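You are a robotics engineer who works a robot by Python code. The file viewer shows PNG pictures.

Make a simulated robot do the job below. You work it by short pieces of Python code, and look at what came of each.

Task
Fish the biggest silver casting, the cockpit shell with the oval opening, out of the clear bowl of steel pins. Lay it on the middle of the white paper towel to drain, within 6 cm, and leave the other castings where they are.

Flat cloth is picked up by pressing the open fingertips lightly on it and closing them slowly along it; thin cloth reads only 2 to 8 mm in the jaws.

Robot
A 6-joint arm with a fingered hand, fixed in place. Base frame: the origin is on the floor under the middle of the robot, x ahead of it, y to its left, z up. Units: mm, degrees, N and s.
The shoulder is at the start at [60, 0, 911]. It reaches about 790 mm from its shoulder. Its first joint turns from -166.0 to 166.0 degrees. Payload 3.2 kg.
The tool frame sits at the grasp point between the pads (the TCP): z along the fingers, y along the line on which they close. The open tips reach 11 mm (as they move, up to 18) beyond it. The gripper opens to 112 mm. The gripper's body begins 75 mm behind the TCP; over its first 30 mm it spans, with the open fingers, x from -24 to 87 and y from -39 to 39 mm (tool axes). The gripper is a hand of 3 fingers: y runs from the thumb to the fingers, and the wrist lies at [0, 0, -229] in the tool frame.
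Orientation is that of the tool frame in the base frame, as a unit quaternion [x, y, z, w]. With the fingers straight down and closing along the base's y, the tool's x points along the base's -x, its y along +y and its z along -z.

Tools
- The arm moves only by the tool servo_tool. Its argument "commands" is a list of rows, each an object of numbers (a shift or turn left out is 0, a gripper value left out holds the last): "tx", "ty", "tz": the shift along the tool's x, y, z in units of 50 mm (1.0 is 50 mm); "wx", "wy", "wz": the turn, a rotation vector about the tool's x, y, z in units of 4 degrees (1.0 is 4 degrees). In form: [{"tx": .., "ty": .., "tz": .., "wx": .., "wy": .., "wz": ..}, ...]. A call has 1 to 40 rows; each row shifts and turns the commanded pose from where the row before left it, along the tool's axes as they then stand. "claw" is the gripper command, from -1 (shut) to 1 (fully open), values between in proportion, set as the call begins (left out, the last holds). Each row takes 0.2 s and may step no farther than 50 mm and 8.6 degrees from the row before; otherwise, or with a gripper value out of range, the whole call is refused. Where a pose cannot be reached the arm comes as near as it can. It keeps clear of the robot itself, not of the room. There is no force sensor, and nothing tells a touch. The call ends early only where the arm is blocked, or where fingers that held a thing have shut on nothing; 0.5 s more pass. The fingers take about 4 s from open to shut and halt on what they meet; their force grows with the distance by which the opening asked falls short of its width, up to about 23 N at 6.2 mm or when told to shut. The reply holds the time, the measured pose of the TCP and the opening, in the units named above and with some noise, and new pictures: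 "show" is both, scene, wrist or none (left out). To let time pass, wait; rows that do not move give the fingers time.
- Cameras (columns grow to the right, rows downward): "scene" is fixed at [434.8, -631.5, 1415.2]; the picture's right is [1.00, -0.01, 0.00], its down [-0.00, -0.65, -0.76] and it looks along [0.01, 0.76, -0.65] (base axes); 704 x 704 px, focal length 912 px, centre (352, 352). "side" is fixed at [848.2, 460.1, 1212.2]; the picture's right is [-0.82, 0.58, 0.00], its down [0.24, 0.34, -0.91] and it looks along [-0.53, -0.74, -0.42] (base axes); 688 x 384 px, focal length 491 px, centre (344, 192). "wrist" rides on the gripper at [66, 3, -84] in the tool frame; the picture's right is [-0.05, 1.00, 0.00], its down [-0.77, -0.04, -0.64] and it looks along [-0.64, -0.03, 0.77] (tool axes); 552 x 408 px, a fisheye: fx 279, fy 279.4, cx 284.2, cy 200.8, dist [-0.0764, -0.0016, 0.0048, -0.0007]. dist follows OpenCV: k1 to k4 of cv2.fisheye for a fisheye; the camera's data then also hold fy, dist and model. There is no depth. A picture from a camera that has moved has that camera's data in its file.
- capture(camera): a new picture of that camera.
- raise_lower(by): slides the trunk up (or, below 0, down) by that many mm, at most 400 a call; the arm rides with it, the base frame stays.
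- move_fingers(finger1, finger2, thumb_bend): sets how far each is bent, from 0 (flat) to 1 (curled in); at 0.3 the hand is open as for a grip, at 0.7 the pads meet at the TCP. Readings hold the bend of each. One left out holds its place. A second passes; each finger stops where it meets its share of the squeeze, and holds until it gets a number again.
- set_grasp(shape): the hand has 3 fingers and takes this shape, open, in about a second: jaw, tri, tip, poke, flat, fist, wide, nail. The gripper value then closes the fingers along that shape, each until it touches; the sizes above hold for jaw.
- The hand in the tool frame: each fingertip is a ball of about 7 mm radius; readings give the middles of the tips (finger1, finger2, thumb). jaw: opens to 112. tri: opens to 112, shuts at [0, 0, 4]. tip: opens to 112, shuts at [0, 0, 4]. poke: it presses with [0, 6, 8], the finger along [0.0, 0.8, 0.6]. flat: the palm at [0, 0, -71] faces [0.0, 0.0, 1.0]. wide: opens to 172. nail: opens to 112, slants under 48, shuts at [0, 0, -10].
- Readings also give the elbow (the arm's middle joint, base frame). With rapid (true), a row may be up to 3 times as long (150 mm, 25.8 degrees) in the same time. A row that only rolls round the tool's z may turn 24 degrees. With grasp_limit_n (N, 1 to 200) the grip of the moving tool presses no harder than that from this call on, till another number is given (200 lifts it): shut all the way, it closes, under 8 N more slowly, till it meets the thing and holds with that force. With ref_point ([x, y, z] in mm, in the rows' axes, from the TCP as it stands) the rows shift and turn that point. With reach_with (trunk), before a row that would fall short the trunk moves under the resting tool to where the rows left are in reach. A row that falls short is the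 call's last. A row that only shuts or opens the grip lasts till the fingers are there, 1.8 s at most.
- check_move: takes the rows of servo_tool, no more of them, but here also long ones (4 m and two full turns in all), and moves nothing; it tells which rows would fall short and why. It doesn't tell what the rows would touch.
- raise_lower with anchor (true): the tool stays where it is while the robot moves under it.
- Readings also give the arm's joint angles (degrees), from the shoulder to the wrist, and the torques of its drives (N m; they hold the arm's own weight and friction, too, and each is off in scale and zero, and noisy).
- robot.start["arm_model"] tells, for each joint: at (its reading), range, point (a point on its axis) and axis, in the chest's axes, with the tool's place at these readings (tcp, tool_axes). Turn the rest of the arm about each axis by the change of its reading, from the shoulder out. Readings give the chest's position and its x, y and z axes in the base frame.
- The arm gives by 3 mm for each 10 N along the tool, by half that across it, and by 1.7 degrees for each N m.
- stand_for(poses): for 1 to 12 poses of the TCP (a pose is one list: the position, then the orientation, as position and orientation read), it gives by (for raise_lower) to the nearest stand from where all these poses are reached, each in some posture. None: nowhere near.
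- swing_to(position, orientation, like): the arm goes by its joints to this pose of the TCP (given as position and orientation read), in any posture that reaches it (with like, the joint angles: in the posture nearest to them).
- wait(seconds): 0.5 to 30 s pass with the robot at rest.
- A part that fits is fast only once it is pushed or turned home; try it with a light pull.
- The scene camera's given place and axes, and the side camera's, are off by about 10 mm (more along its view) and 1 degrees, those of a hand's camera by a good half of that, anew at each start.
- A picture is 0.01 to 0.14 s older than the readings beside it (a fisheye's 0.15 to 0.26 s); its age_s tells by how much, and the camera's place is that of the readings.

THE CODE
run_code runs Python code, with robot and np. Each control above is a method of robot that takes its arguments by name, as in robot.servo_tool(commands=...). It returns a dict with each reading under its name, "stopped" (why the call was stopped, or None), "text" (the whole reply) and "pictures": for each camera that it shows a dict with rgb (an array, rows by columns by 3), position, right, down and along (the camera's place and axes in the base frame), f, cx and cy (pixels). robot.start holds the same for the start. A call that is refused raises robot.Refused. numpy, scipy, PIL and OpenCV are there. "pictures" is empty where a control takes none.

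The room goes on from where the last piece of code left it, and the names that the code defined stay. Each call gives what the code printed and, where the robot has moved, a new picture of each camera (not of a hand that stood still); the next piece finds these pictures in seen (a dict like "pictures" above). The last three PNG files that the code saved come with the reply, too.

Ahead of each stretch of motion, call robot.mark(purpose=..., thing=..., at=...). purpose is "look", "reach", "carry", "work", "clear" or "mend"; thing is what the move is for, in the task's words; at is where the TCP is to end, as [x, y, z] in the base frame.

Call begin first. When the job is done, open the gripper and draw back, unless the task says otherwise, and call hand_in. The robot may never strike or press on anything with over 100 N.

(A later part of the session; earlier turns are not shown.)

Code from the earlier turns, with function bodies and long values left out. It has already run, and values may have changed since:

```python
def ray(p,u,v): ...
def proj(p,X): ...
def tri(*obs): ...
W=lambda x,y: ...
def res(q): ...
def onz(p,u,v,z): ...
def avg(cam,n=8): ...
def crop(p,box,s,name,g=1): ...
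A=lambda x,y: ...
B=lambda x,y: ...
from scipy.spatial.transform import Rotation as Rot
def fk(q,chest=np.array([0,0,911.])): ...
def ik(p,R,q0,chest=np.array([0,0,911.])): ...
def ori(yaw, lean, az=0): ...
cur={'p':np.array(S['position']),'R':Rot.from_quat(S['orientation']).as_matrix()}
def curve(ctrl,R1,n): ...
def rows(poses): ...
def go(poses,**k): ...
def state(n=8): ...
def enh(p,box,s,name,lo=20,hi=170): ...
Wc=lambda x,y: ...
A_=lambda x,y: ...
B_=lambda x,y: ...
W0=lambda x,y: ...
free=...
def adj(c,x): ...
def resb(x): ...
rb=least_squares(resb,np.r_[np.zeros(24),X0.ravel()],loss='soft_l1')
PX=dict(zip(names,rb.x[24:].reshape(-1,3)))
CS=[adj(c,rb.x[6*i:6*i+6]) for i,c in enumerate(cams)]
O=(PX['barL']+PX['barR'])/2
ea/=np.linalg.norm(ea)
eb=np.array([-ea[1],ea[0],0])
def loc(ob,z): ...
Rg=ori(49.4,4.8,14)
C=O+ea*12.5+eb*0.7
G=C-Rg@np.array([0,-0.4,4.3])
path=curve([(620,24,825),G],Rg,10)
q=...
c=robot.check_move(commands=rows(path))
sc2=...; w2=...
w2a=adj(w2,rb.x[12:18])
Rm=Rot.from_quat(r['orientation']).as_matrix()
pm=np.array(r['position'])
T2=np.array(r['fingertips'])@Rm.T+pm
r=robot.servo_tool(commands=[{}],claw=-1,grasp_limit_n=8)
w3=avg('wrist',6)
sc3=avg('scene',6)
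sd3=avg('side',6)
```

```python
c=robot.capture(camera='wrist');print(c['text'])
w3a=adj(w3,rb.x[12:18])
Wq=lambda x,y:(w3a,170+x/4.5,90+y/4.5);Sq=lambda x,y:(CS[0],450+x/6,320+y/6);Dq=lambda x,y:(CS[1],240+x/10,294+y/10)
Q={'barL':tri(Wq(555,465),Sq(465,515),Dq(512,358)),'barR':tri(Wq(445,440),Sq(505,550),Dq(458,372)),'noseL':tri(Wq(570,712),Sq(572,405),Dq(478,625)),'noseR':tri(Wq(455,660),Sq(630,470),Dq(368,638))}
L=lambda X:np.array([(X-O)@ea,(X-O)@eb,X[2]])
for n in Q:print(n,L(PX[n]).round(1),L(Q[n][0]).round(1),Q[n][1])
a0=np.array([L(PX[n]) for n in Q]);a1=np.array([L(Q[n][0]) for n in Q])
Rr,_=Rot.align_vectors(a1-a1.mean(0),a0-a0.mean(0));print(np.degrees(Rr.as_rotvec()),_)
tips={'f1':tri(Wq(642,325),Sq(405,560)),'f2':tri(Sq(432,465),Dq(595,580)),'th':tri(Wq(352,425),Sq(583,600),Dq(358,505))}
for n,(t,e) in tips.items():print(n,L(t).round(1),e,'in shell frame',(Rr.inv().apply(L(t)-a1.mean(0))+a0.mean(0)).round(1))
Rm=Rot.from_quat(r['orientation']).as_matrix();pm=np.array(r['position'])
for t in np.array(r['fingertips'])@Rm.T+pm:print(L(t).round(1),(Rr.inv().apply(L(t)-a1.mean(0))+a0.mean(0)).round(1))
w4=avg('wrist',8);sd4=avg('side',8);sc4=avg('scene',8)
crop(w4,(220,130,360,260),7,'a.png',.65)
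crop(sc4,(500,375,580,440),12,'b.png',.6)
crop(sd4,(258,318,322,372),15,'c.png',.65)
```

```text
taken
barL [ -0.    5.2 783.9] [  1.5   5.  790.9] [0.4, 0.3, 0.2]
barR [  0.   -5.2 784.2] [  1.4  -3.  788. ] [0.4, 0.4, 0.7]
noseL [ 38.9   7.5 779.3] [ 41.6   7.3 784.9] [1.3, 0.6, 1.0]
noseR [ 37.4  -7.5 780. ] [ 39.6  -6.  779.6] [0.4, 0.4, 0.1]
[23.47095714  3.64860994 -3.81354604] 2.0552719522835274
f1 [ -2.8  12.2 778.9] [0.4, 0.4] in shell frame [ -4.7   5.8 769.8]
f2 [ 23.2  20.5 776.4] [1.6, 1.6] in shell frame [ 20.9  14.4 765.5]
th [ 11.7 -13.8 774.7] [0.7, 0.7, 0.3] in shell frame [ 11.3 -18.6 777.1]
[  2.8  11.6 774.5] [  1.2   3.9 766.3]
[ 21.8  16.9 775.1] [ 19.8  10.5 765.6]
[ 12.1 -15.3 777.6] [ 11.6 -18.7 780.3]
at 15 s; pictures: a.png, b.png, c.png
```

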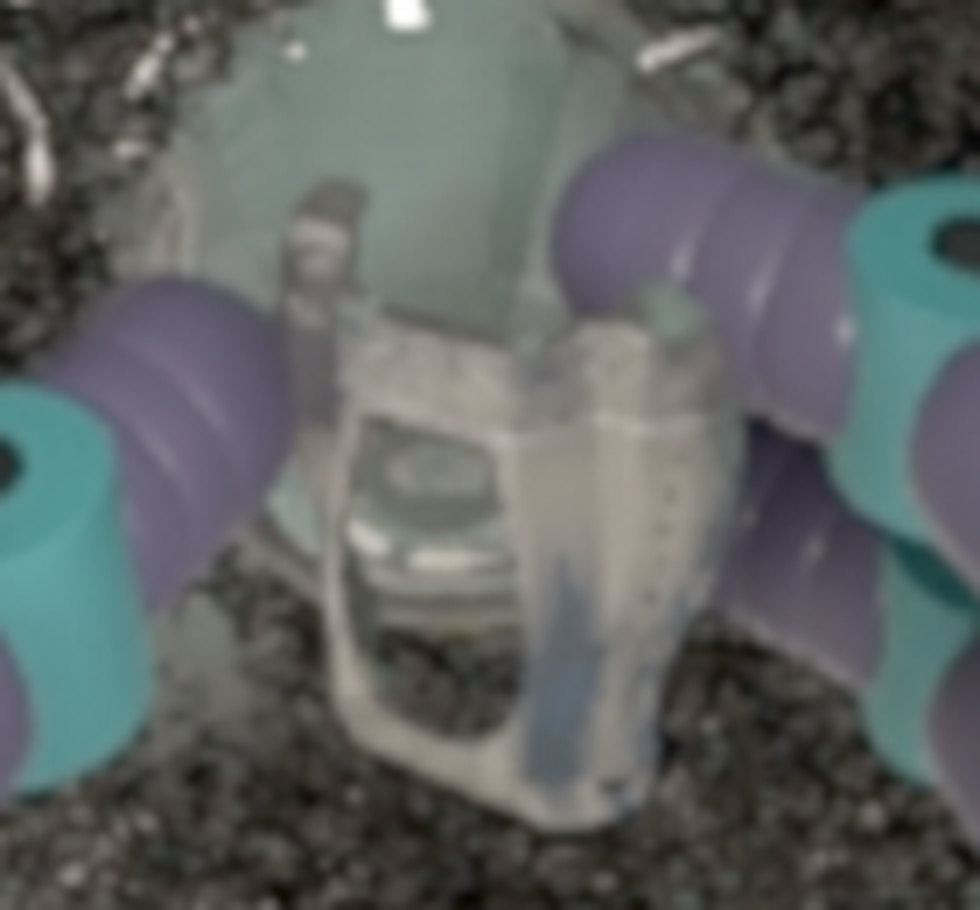

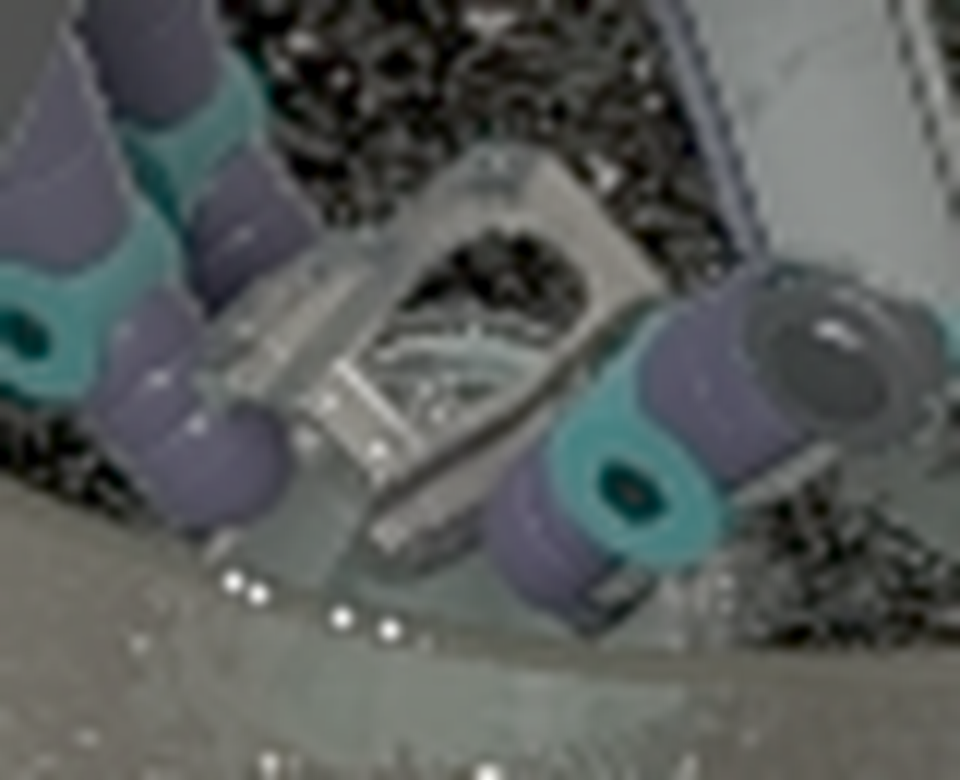

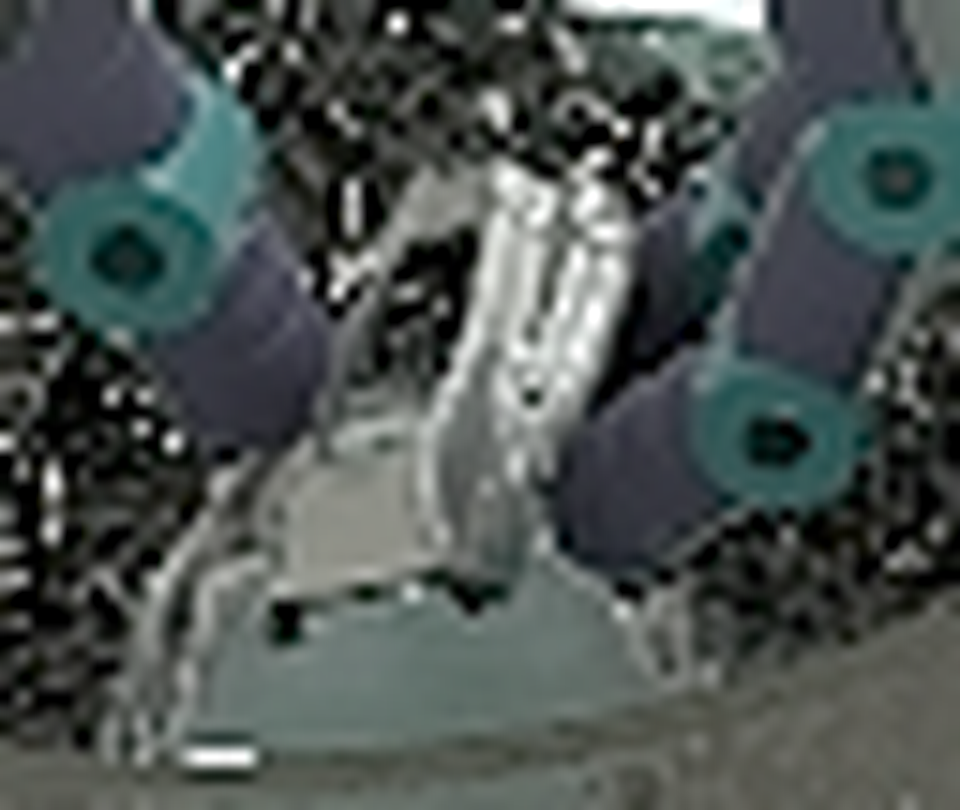

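```python
w4a=adj(w4,rb.x[12:18])
W4=lambda x,y:(w4a,220+x/7,130+y/7);S4=lambda x,y:(CS[0],500+x/12,375+y/12);D4=lambda x,y:(CS[1],258+x/15,318+y/15)
Q={'barL':tri(W4(515,438),S4(338,358)),'barR':tri(W4(355,400),S4(422,452)),'noseL':tri(W4(540,828),S4(540,150),D4(440,560)),'noseR':tri(W4(350,745),S4(665,285),D4(280,598))}
for n in Q:print(n,L(PX[n]).round(1),L(Q[n][0]).round(1),Q[n][1])
a1=np.array([L(Q[n][0]) for n in Q])
Rr,_=Rot.align_vectors(a1-a1.mean(0),a0-a0.mean(0));print(np.degrees(Rr.as_rotvec()),_)
back=lambda X:(Rr.inv().apply(L(X)-a1.mean(0))+a0.mean(0)).round(1)
for n,(t,e) in {'pod+':tri(W4(670,295),S4(205,378)),'pod-':tri(W4(335,190),S4(385,570)),'rail+':tri(W4(600,335),S4(240,390),D4(585,180)),'rail-':tri(W4(320,240),S4(385,535)),'f1':tri(W4(648,232),S4(215,455)),'th':tri(W4(195,385),S4(565,540),D4(245,365))}.items():print(n,L(t).round(1),e,back(t))
for z in(770,774,778,782):
    print(z,'hump dimple',L(onz(w4a,282.9,197.1,z)).round(1),L(onz(w2a,170+510/4.5,90+485/4.5,z)).round(1),'rear tips',L(onz(w2a,170+392/4.5,90+295/4.5,z)).round(1),loc(Wc(360,290),z),L(onz(w2a,170+597/4.5,90+293/4.5,z)).round(1),loc(Wc(618,298),z),loc(A_(262,455),z))
crop(w2,(220,115,350,250),8,'a.png',.65)
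crop(sc2,(500,380,580,445),12,'b.png',.6)
```

```text
barL [ -0.    5.2 783.9] [  3.3   5.4 789.7] [0.9, 0.9]
barR [  0.   -5.2 784.2] [  4.5  -3.2 784.3] [0.1, 0.1]
noseL [ 38.9   7.5 779.3] [ 40.6   7.1 785.8] [0.9, 0.6, 0.5]
noseR [ 37.4  -7.5 780. ] [ 39.5  -6.4 779.5] [0.4, 0.3, 0.3]
[28.89660867 -0.18807825 -3.83335629] 2.6477371319464296
pod+ [ -5.7  12.7 789.7] [0.9, 0.9] [ -9.4  11.1 780.9]
pod- [ -2.9  -4.6 776.6] [0.9, 0.9] [ -5.4 -10.2 777.7]
rail+ [ -2.6  10.6 787.7] [0.8, 0.4, 0.9] [ -6.1   8.4 780.1]
rail- [ -3.7  -4.7 781.6] [0.5, 0.5] [ -6.1  -7.9 782.2]
f1 [ -2.2  12.2 778.9] [0.6, 0.6] [ -5.7   5.7 771.6]
th [ 10.3 -14.6 776.6] [1.0, 0.4, 1.1] [  8.5 -18.1 782.3]
770 hump dimple [ 2.26e+01 -2.00e-01  7.70e+02] [2.44e+01 2.00e-01 7.70e+02] rear tips [ 7.0e-01 -9.4e+00  7.7e+02] (-1.6, -9.6) [  0.8   9.2 770. ] (-1.5, 7.9) (3.5, 12.9)
774 hump dimple [1.89e+01 2.00e-01 7.74e+02] [2.06e+01 6.00e-01 7.74e+02] rear tips [ -2.   -8.6 774. ] (-3.3, -8.8) [ -1.9   9.2 774. ] (-3.2, 8.2) (-0.3, 11.1)
778 hump dimple [1.52e+01 6.00e-01 7.78e+02] [ 16.9   1.  778. ] rear tips [ -4.7  -7.8 778. ] (-5.1, -8.1) [ -4.6   9.1 778. ] (-5.0, 8.6) (-4.1, 9.3)
782 hump dimple [ 11.5   0.9 782. ] [ 13.2   1.3 782. ] rear tips [ -7.5  -7.1 782. ] (-6.8, -7.4) [ -7.4   9.1 782. ] (-6.7, 8.9) (-7.9, 7.4)
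at 15 s; pictures: a.png, b.png
```

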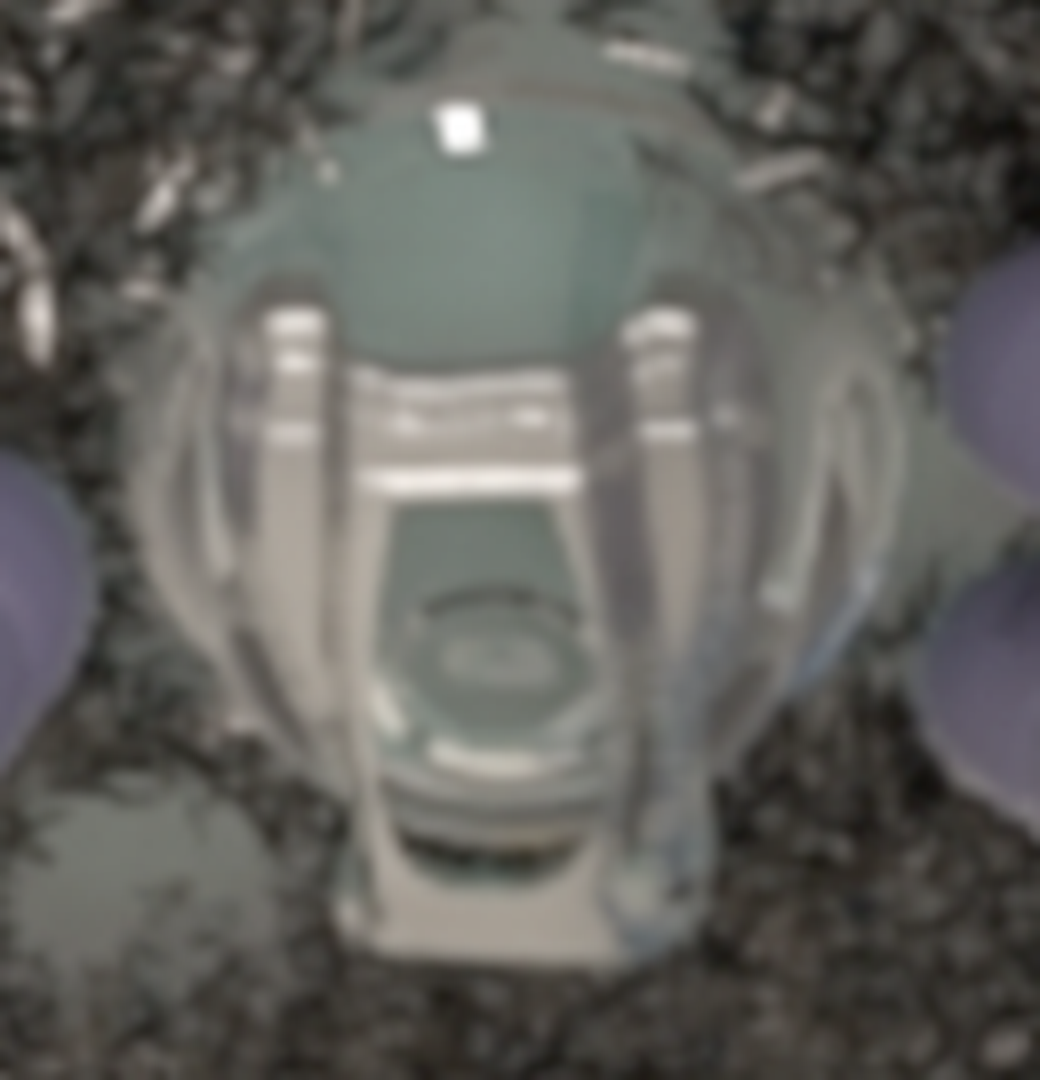

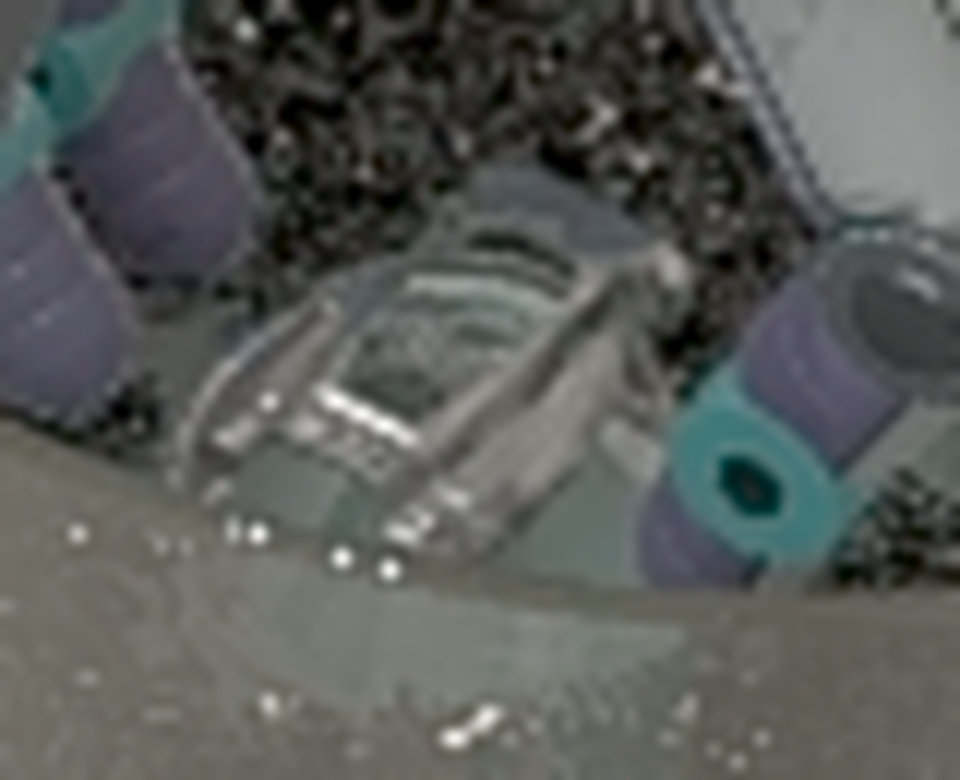

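```python
robot.mark(purpose='mend',thing='cockpit shell casting',at=G.round(1).tolist())
r=robot.servo_tool(commands=[{}],claw=-0.27);print(r['text'])
w5=avg('wrist',8);sc5=avg('scene',6);sd5=avg('side',6)
crop(w5,(170,90,400,280),4.5,'a.png',.7)
crop(sc5,(495,380,580,445),12,'b.png',.6)
crop(sd5,(240,294,340,384),10,'c.png',.7)
```

```text
clock: 16.0
position: [625.7, 25.6, 778.4]
orientation: [-0.418, 0.907, -0.007, 0.042]
width: 41.1
shape: jaw
bend: [0.56, 0.56, 0.55]
fingertips: [[8.9, 26.3, 5.3], [-10.0, 27.3, 4.9], [0.5, -28.1, 3.1]]
joint angles: [-2.2, 65.7, 0.0, 30.5, -150.4, -94.5, 71.1]
joint torques: [0.8, -16.49, -0.81, -3.57, -0.01, -0.02, 0.0]
elbow: [342.4, 12.6, 1002.9]
joints allow a turn about the tool's z of: [100.0, -240.0]
trunk travel left (down, up): [-394.0, 196.0]
chest position: [-0.4, 1.0, 910.7]
chest axes: [[1.0, 0.0001, 0.0], [-0.0001, 1.0, -0.0001], [0.0, 0.0001, 1.0]]
at 17 s; pictures: scene, wrist, side, a.png, b.png, c.png
```

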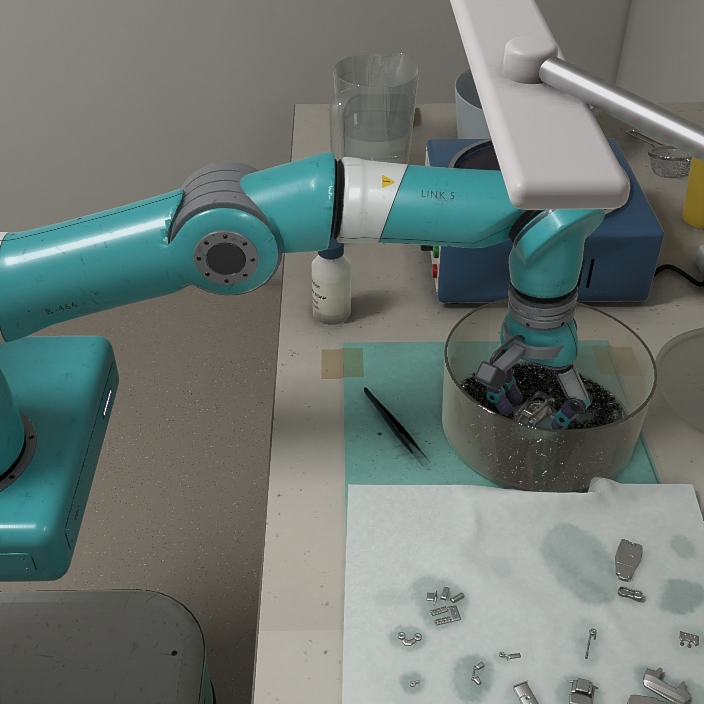

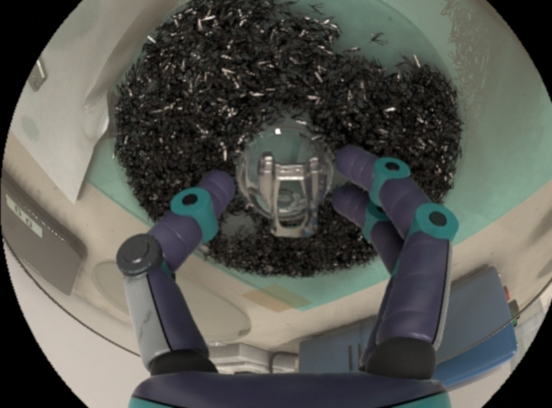

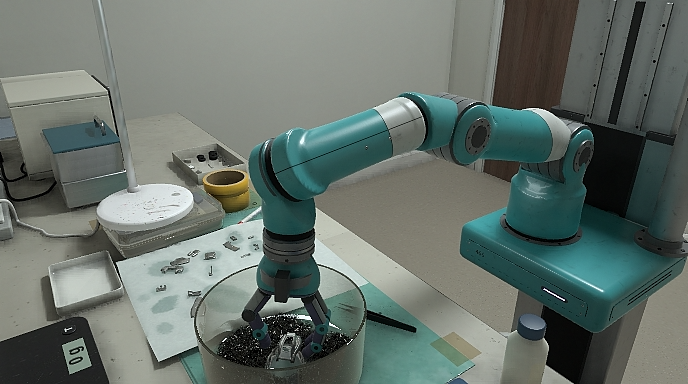

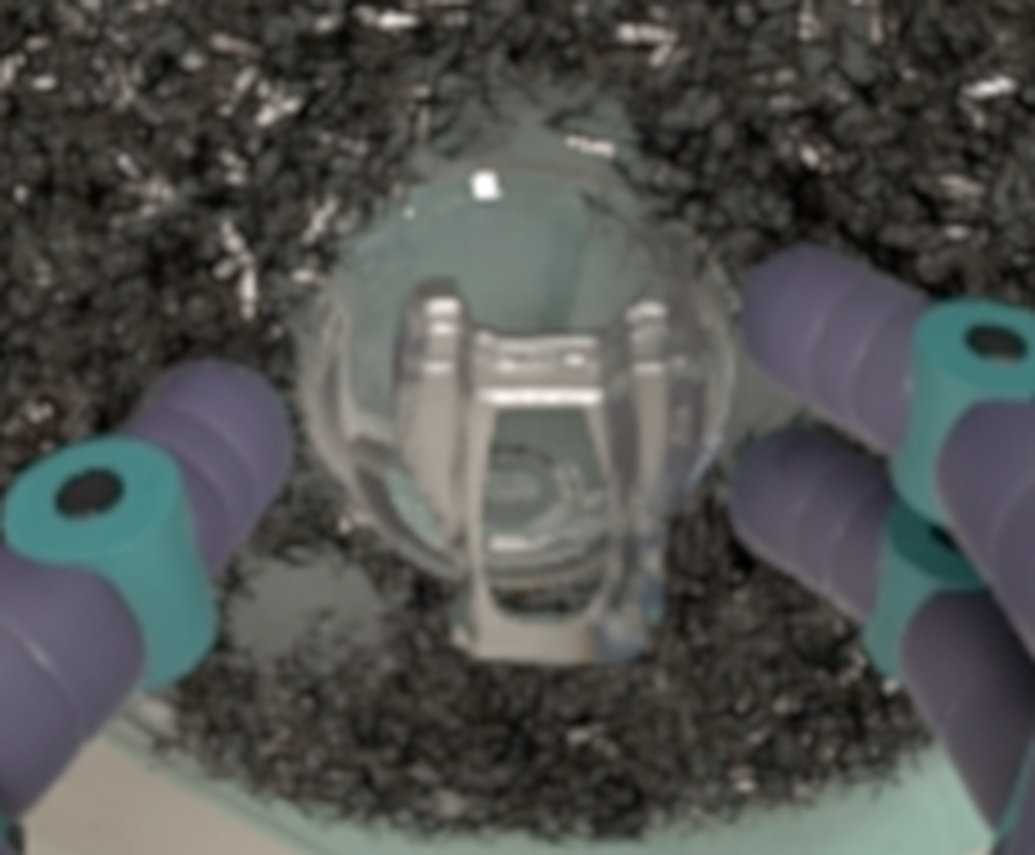

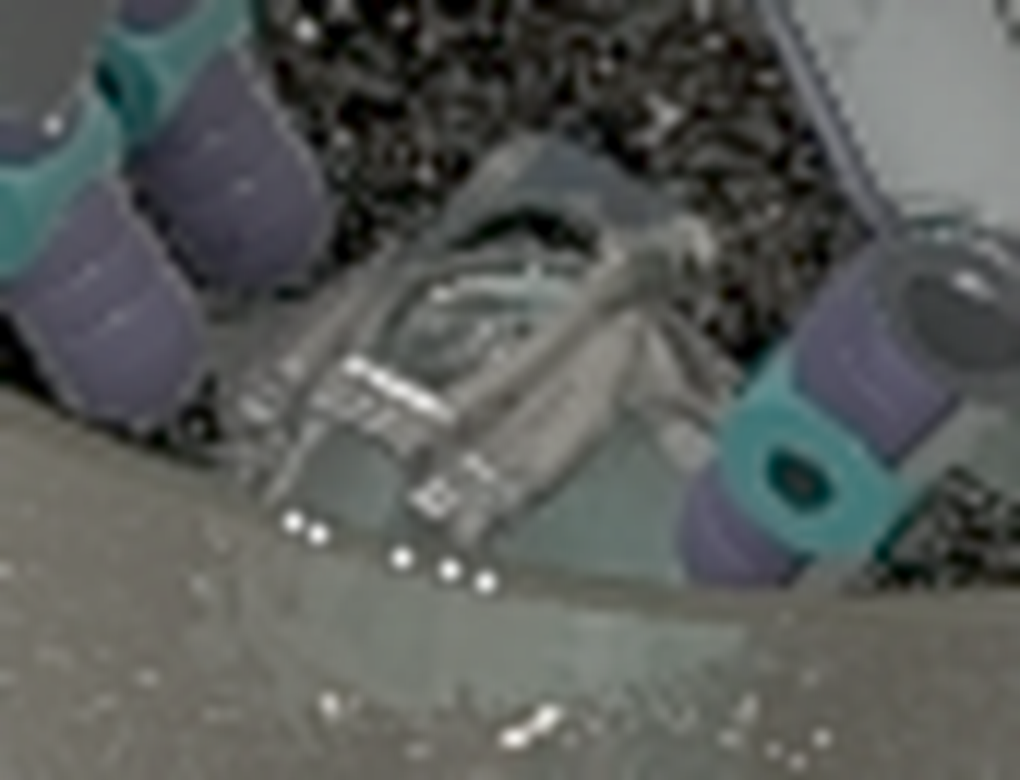

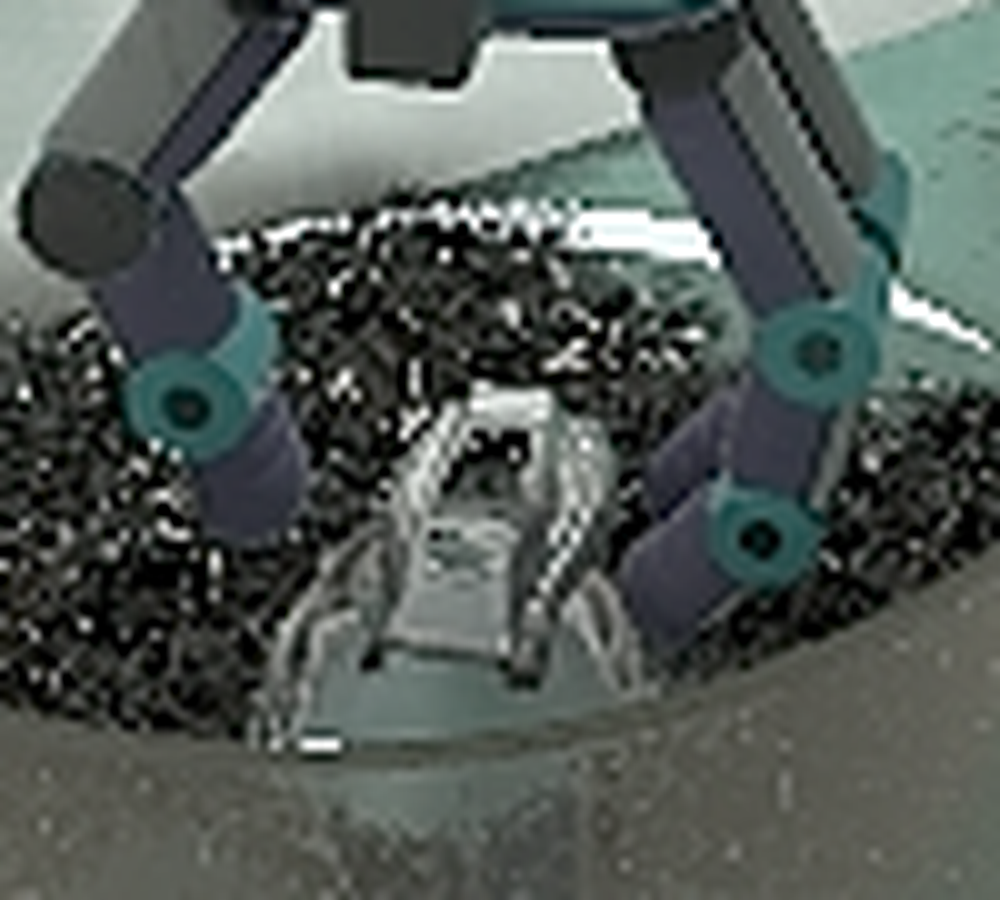

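```python
Rg2=ori(49.8,7.1,58)
C2=O+ea*14.5+eb*4.8;C2[2]=775.2+2.9
G2=C2-Rg2@np.array([0,-0.4,4.3])
for t in([10,20.5,4.2],[-10,19,4.2],[0,-20.5,2.5]):print(L(G+Rg@np.array(t)).round(1),L(G2+Rg2@np.array(t)).round(1))
print(ik(G2,Rg2,r['joint angles']))
path=curve([G2],Rg2,4)
c=robot.check_move(commands=rows(path));print(c['text'])
if 'every row is in reach' in c['text']:
    robot.mark(purpose='mend',thing='cockpit shell casting',at=G2.round(1).tolist())
    r=go(path)
    w6=avg('wrist',4);sc6=avg('scene',4);sd6=avg('side',4)
    crop(w6,(170,90,400,280),4.5,'a.png',.7)
    crop(sc6,(495,380,580,445),12,'b.png',.6)
    crop(sd6,(240,294,340,384),10,'c.png',.7)
```

```text
[  2.5  21.6 773.6] [  4.4  25.6 777.3]
[ 22.5  20.1 775. ] [ 24.2  24.3 779.8]
[ 12.4 -19.3 778. ] [ 14.5 -15.3 779.5]
(array([  -0.61496243,   67.20936846,    0.        ,   26.90745317,
       -143.77755982,  -98.61928053,   70.3653773 ]), np.float64(1.8844194514672054e-12))
every row is in reach
fingertips at the last pose, as now bent (base frame): [[598.0, 40.0, 777.0], [610.0, 56.0, 779.0], [646.0, 13.0, 778.0]]
clock: 21.2
position: [624.2, 30.7, 781.4]
orientation: [-0.42, 0.906, 0.034, 0.051]
width: 41.1
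shape: jaw
bend: [0.56, 0.56, 0.55]
fingertips: [[10.0, 27.1, 4.1], [-10.0, 27.3, 4.9], [0.5, -28.1, 3.1]]
joint angles: [-0.6, 67.6, 0.0, 26.3, -143.6, -99.0, 70.6]
joint torques: [0.82, -16.81, -0.79, -3.3, 0.0, 0.11, 0.02]
elbow: [347.8, 1.2, 992.2]
joints allow a turn about the tool's z of: [100.0, -240.0]
trunk travel left (down, up): [-394.0, 196.0]
chest position: [-0.3, 1.1, 910.7]
chest axes: [[1.0, 0.0, -0.0001], [0.0, 1.0, -0.0001], [0.0001, 0.0001, 1.0]]
at 22 s; pictures: scene, wrist, side, a.png, b.png, c.png
```

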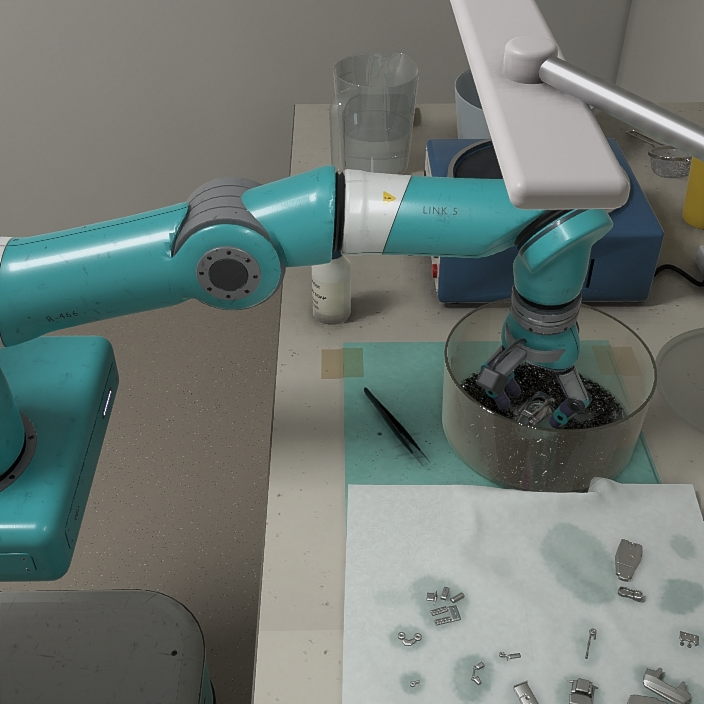

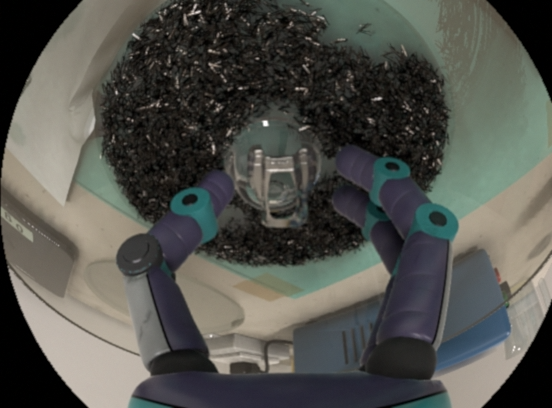

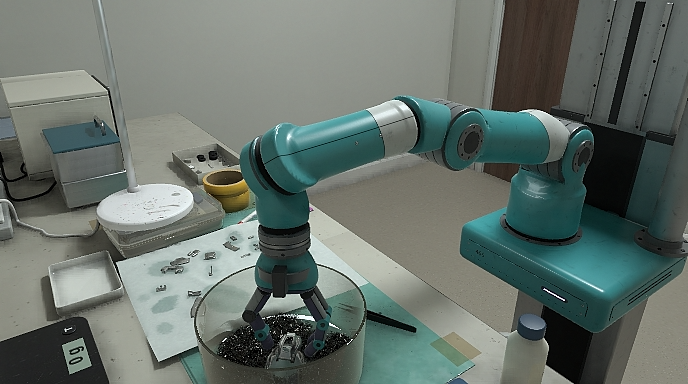

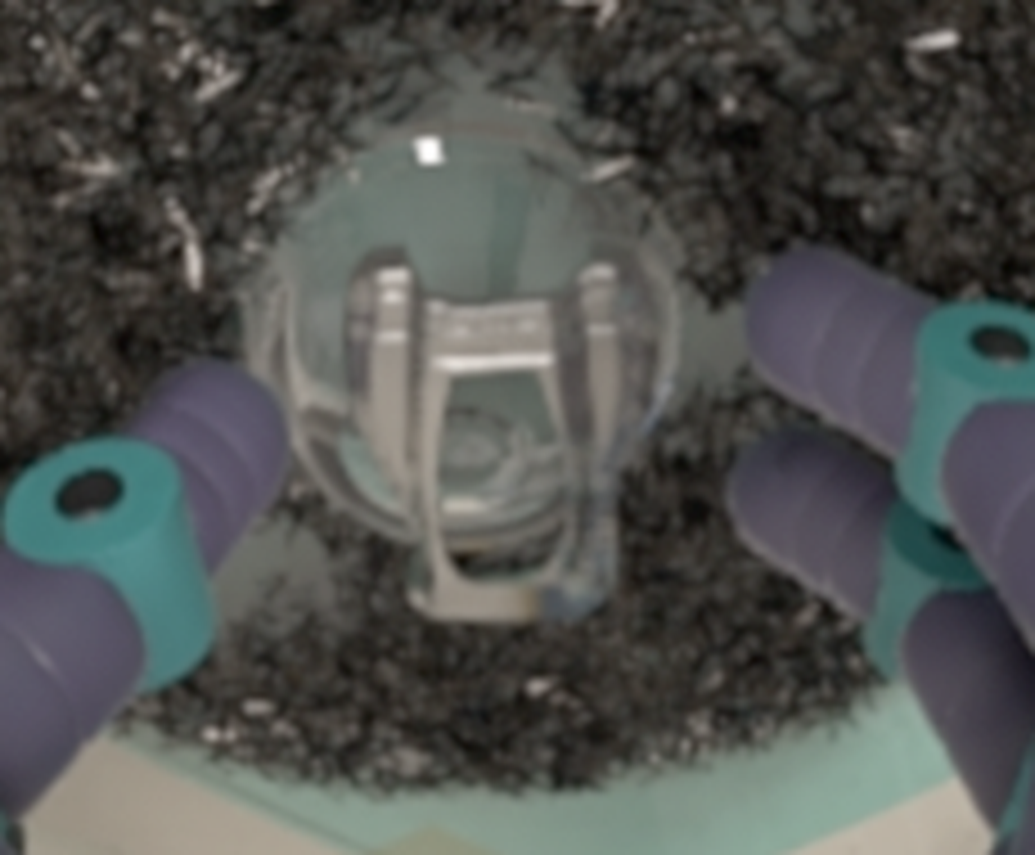

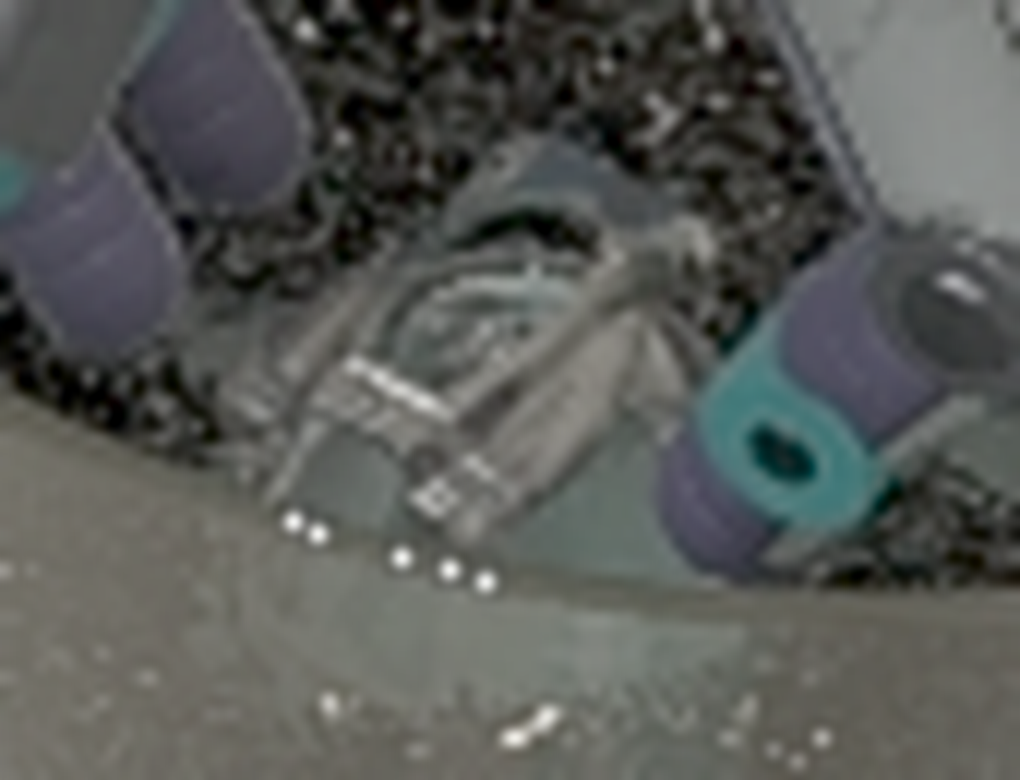

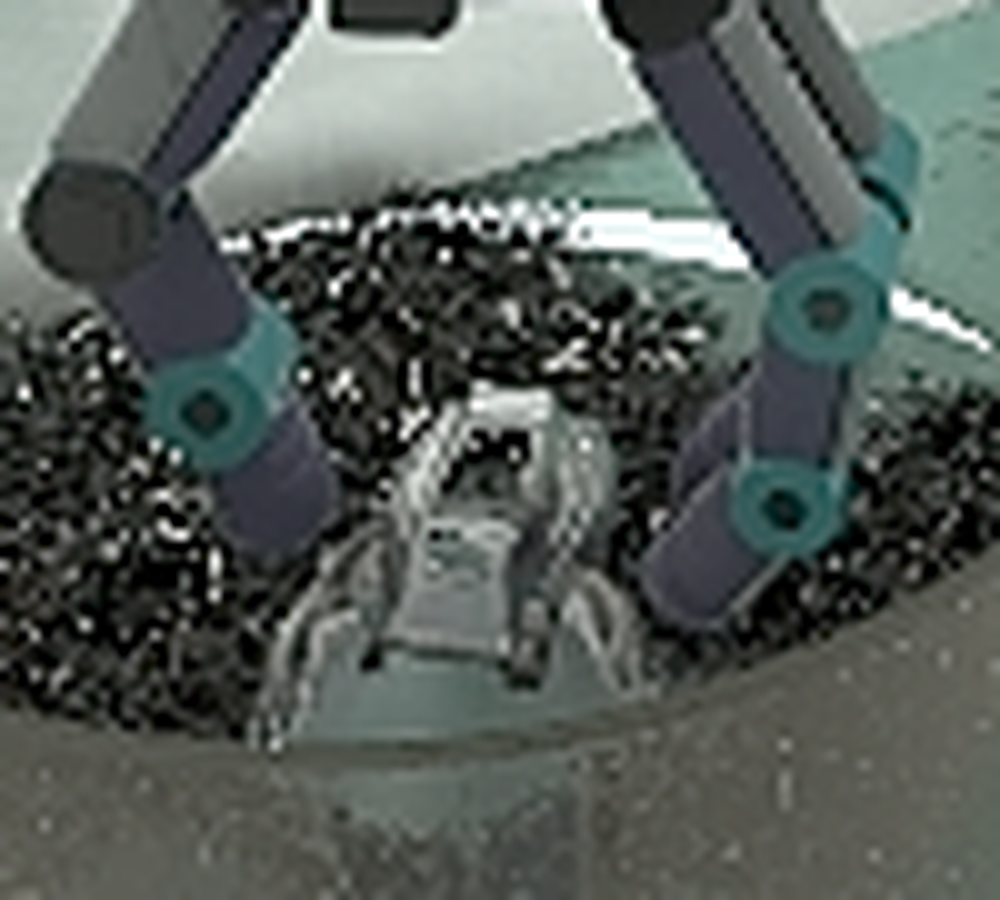

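```python
w6a=adj(w6,rb.x[12:18])
Wq=lambda x,y:(w6a,170+x/4.5,90+y/4.5);Sq=lambda x,y:(CS[0],495+x/12,380+y/12);Dq=lambda x,y:(CS[1],240+x/10,294+y/10)
for n,(t,e) in {'f1':tri(Wq(812,312),Sq(112,282),Dq(725,478)),'f2':tri(Wq(792,488),Sq(235,138),Dq(697,580)),'th':tri(Wq(226,425),Sq(732,505),Dq(285,505)),'barL':tri(Wq(553,358),Sq(348,365)),'barR':tri(Wq(438,362),Sq(448,415)),'noseL':tri(Wq(570,622),Sq(548,130),Dq(505,655)),'noseR':tri(Wq(435,615),Sq(685,212),Dq(388,637))}.items():print(n,L(t).round(1),e)
```

```text
f1 [  4.1  31.8 775.9] [0.2, 0.5, 0.4]
f2 [ 24.2  32.  777.9] [0.1, 0.1, 0.1]
th [ 14.4 -22.2 776.1] [0.2, 0.1, 0.1]
barL [  4.3   8.7 780.4] [0.2, 0.2]
barR [  4.   -0.9 780.9] [0.1, 0.1]
noseL [ 40.8  10.9 779.8] [0.9, 0.6, 0.4]
noseR [ 39.1  -3.5 779.8] [0.6, 0.6, 0.2]
at 22 s; pictures: none, as the robot has not moved
```

```python
r=robot.servo_tool(commands=[{}],claw=-1,grasp_limit_n=5);print(r['text'])
w7=avg('wrist',4);sc7=avg('scene',4);sd7=avg('side',4)
crop(w7,(170,90,400,280),4.5,'a.png',.7)
crop(sc7,(495,380,580,445),12,'b.png',.6)
crop(sd7,(240,294,340,384),10,'c.png',.7)
```

```text
clock: 26.8
position: [624.0, 30.1, 782.6]
orientation: [-0.42, 0.905, 0.035, 0.052]
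width: 21.6
shape: jaw
bend: [0.65, 0.67, 0.59]
fingertips: [[10.0, 12.6, 5.8], [-9.6, 11.1, 4.1], [-0.3, -23.3, 3.1]]
joint angles: [-0.6, 67.6, 0.0, 26.2, -143.5, -99.1, 70.7]
joint torques: [0.81, -15.58, -0.8, -3.12, -0.02, -0.08, 0.0]
elbow: [347.8, 1.2, 992.2]
joints allow a turn about the tool's z of: [100.0, -240.0]
trunk travel left (down, up): [-394.0, 196.0]
chest position: [-0.5, 1.0, 910.7]
chest axes: [[1.0, 0.0001, 0.0002], [-0.0001, 1.0, -0.0001], [-0.0002, 0.0001, 1.0]]
at 27 s; pictures: scene, wrist, side, a.png, b.png, c.png
```

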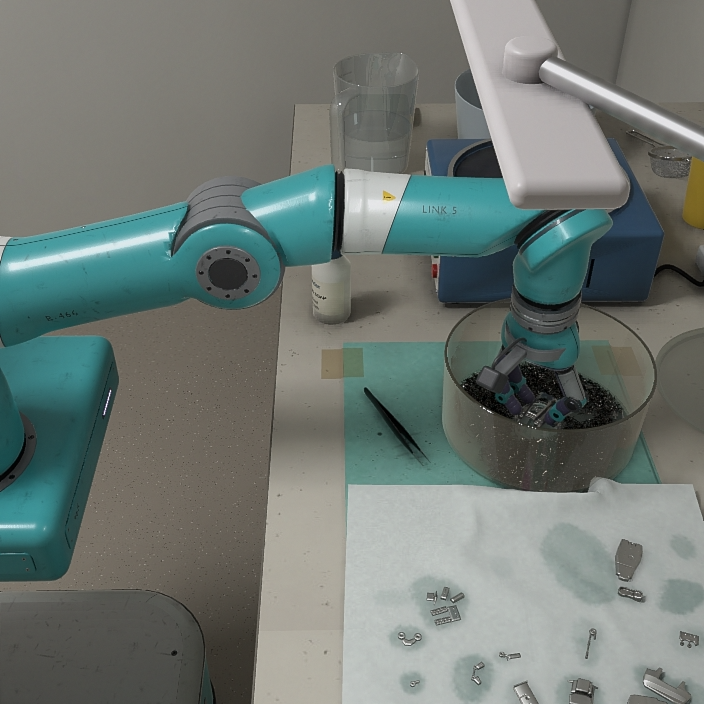

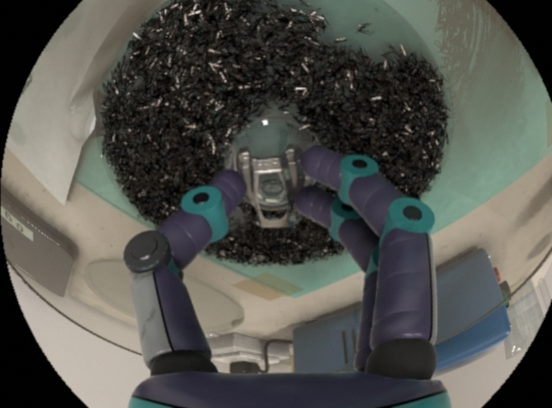

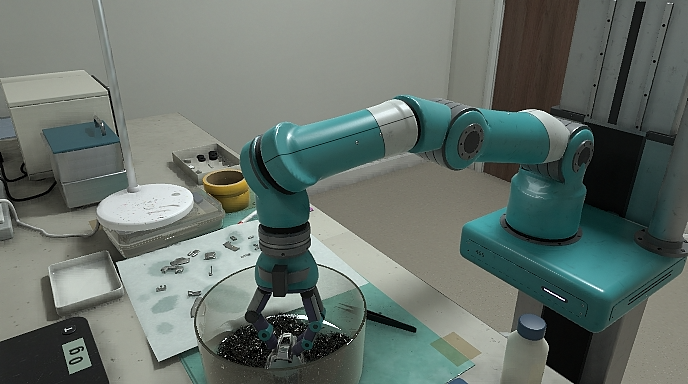

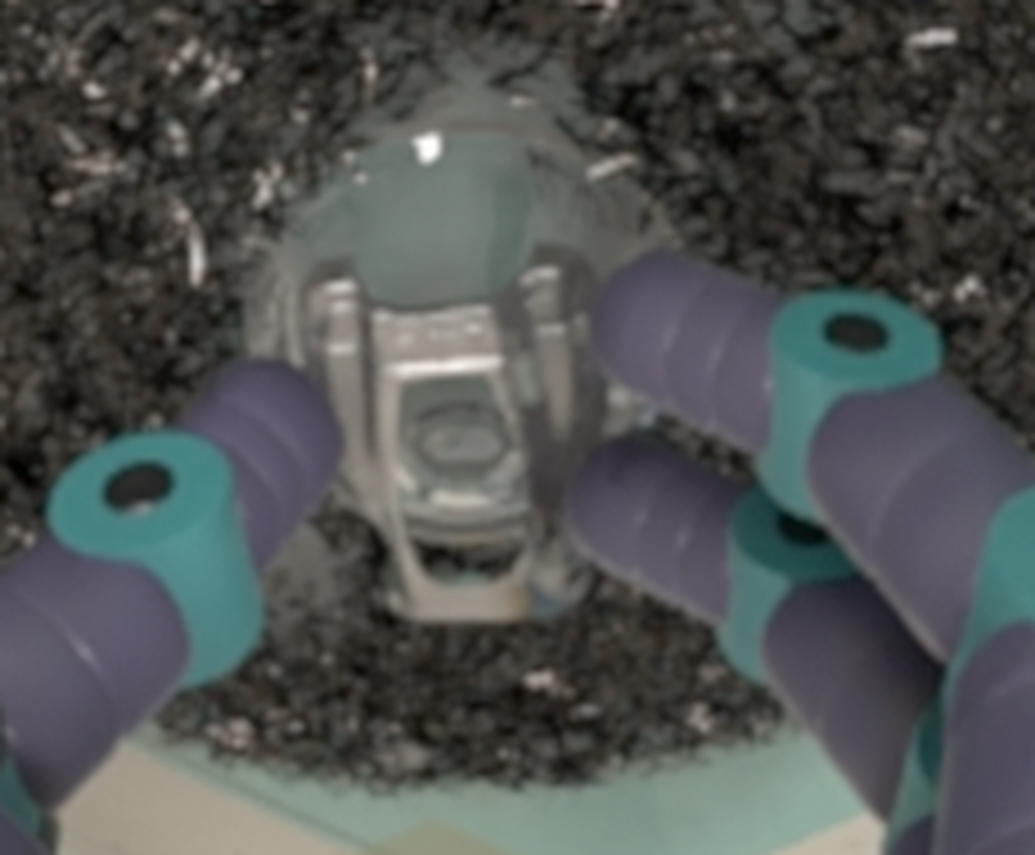

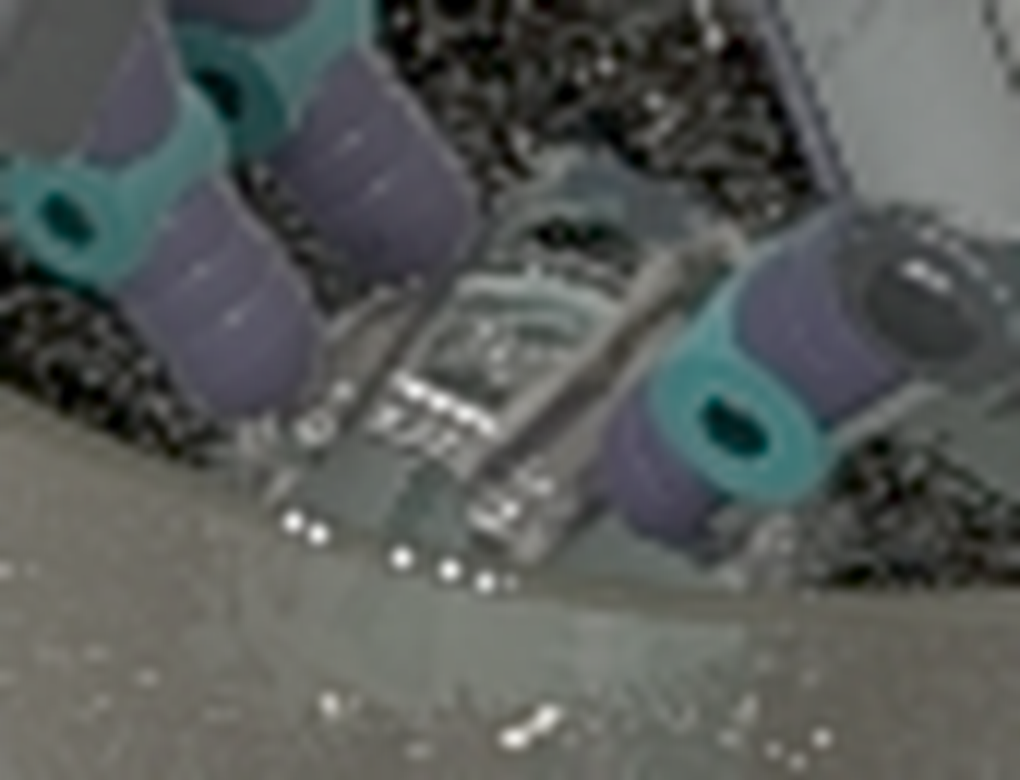

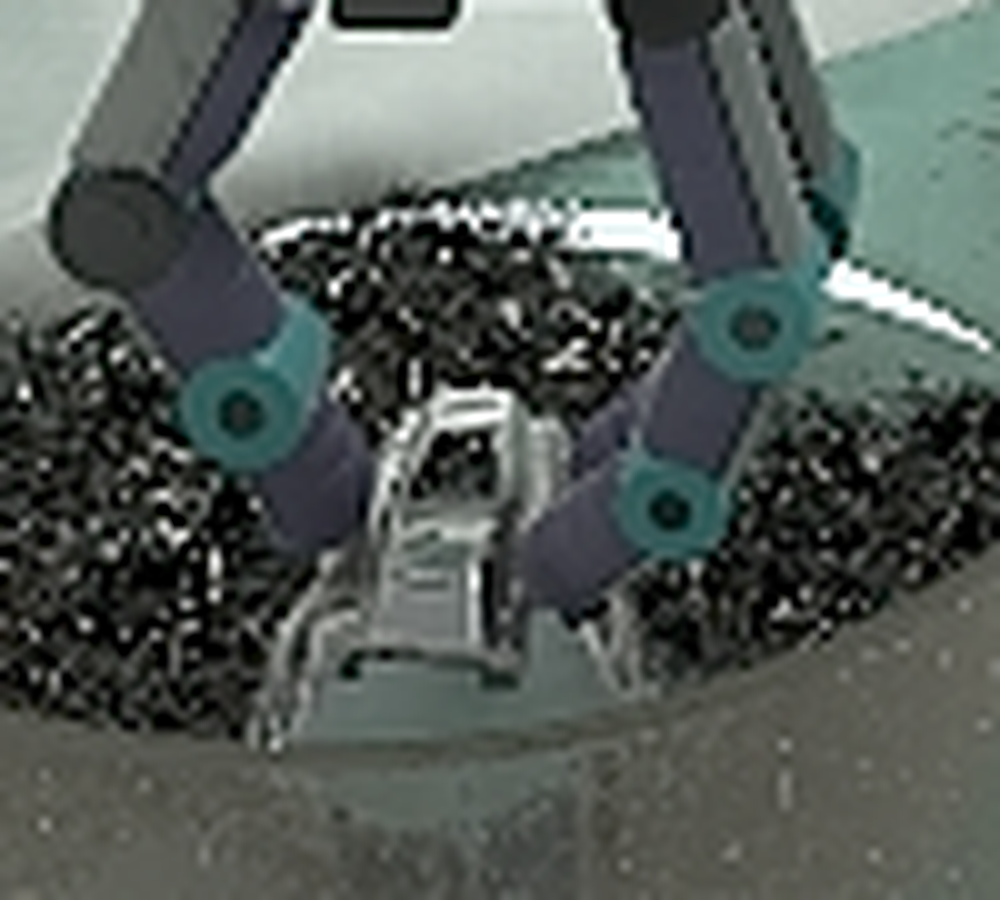

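```python
robot.mark(purpose='carry',thing='cockpit shell casting',at=[591,-172,767])
r=go(curve([G2+np.array([-3,-1,22])],Rg2,5))
w8=avg('wrist',4);sc8=avg('scene',4);sd8=avg('side',4)
crop(w8,(170,90,400,280),4.5,'a.png',.7)
crop(sc8,(495,360,580,435),11,'b.png',.6)
crop(sd8,(240,284,340,374),10,'c.png',.7)
```

```text
clock: 28.7
position: [620.8, 28.6, 803.6]
orientation: [-0.42, 0.905, 0.035, 0.052]
width: 3.5
shape: jaw
bend: [0.71, 0.71, 0.66]
fingertips: [[10.1, 4.3, 3.8], [-10.5, 3.5, 3.7], [0.3, -13.2, 3.1]]
joint angles: [-0.5, 67.1, 0.0, 22.5, -141.0, -104.8, 73.6]
joint torques: [0.59, -15.96, -0.77, -3.62, 0.04, 0.0, 0.01]
elbow: [347.5, 6.6, 992.0]
joints allow a turn about the tool's z of: [100.0, -250.0]
trunk travel left (down, up): [-394.0, 196.0]
chest position: [-0.4, 1.0, 910.7]
chest axes: [[1.0, 0.0, 0.0], [0.0, 1.0, -0.0001], [0.0, 0.0001, 1.0]]
stopped in row 5: the held thing left the tool; the commanded pose is now the measured one
at 29 s; pictures: scene, wrist, side, a.png, b.png, c.png
```

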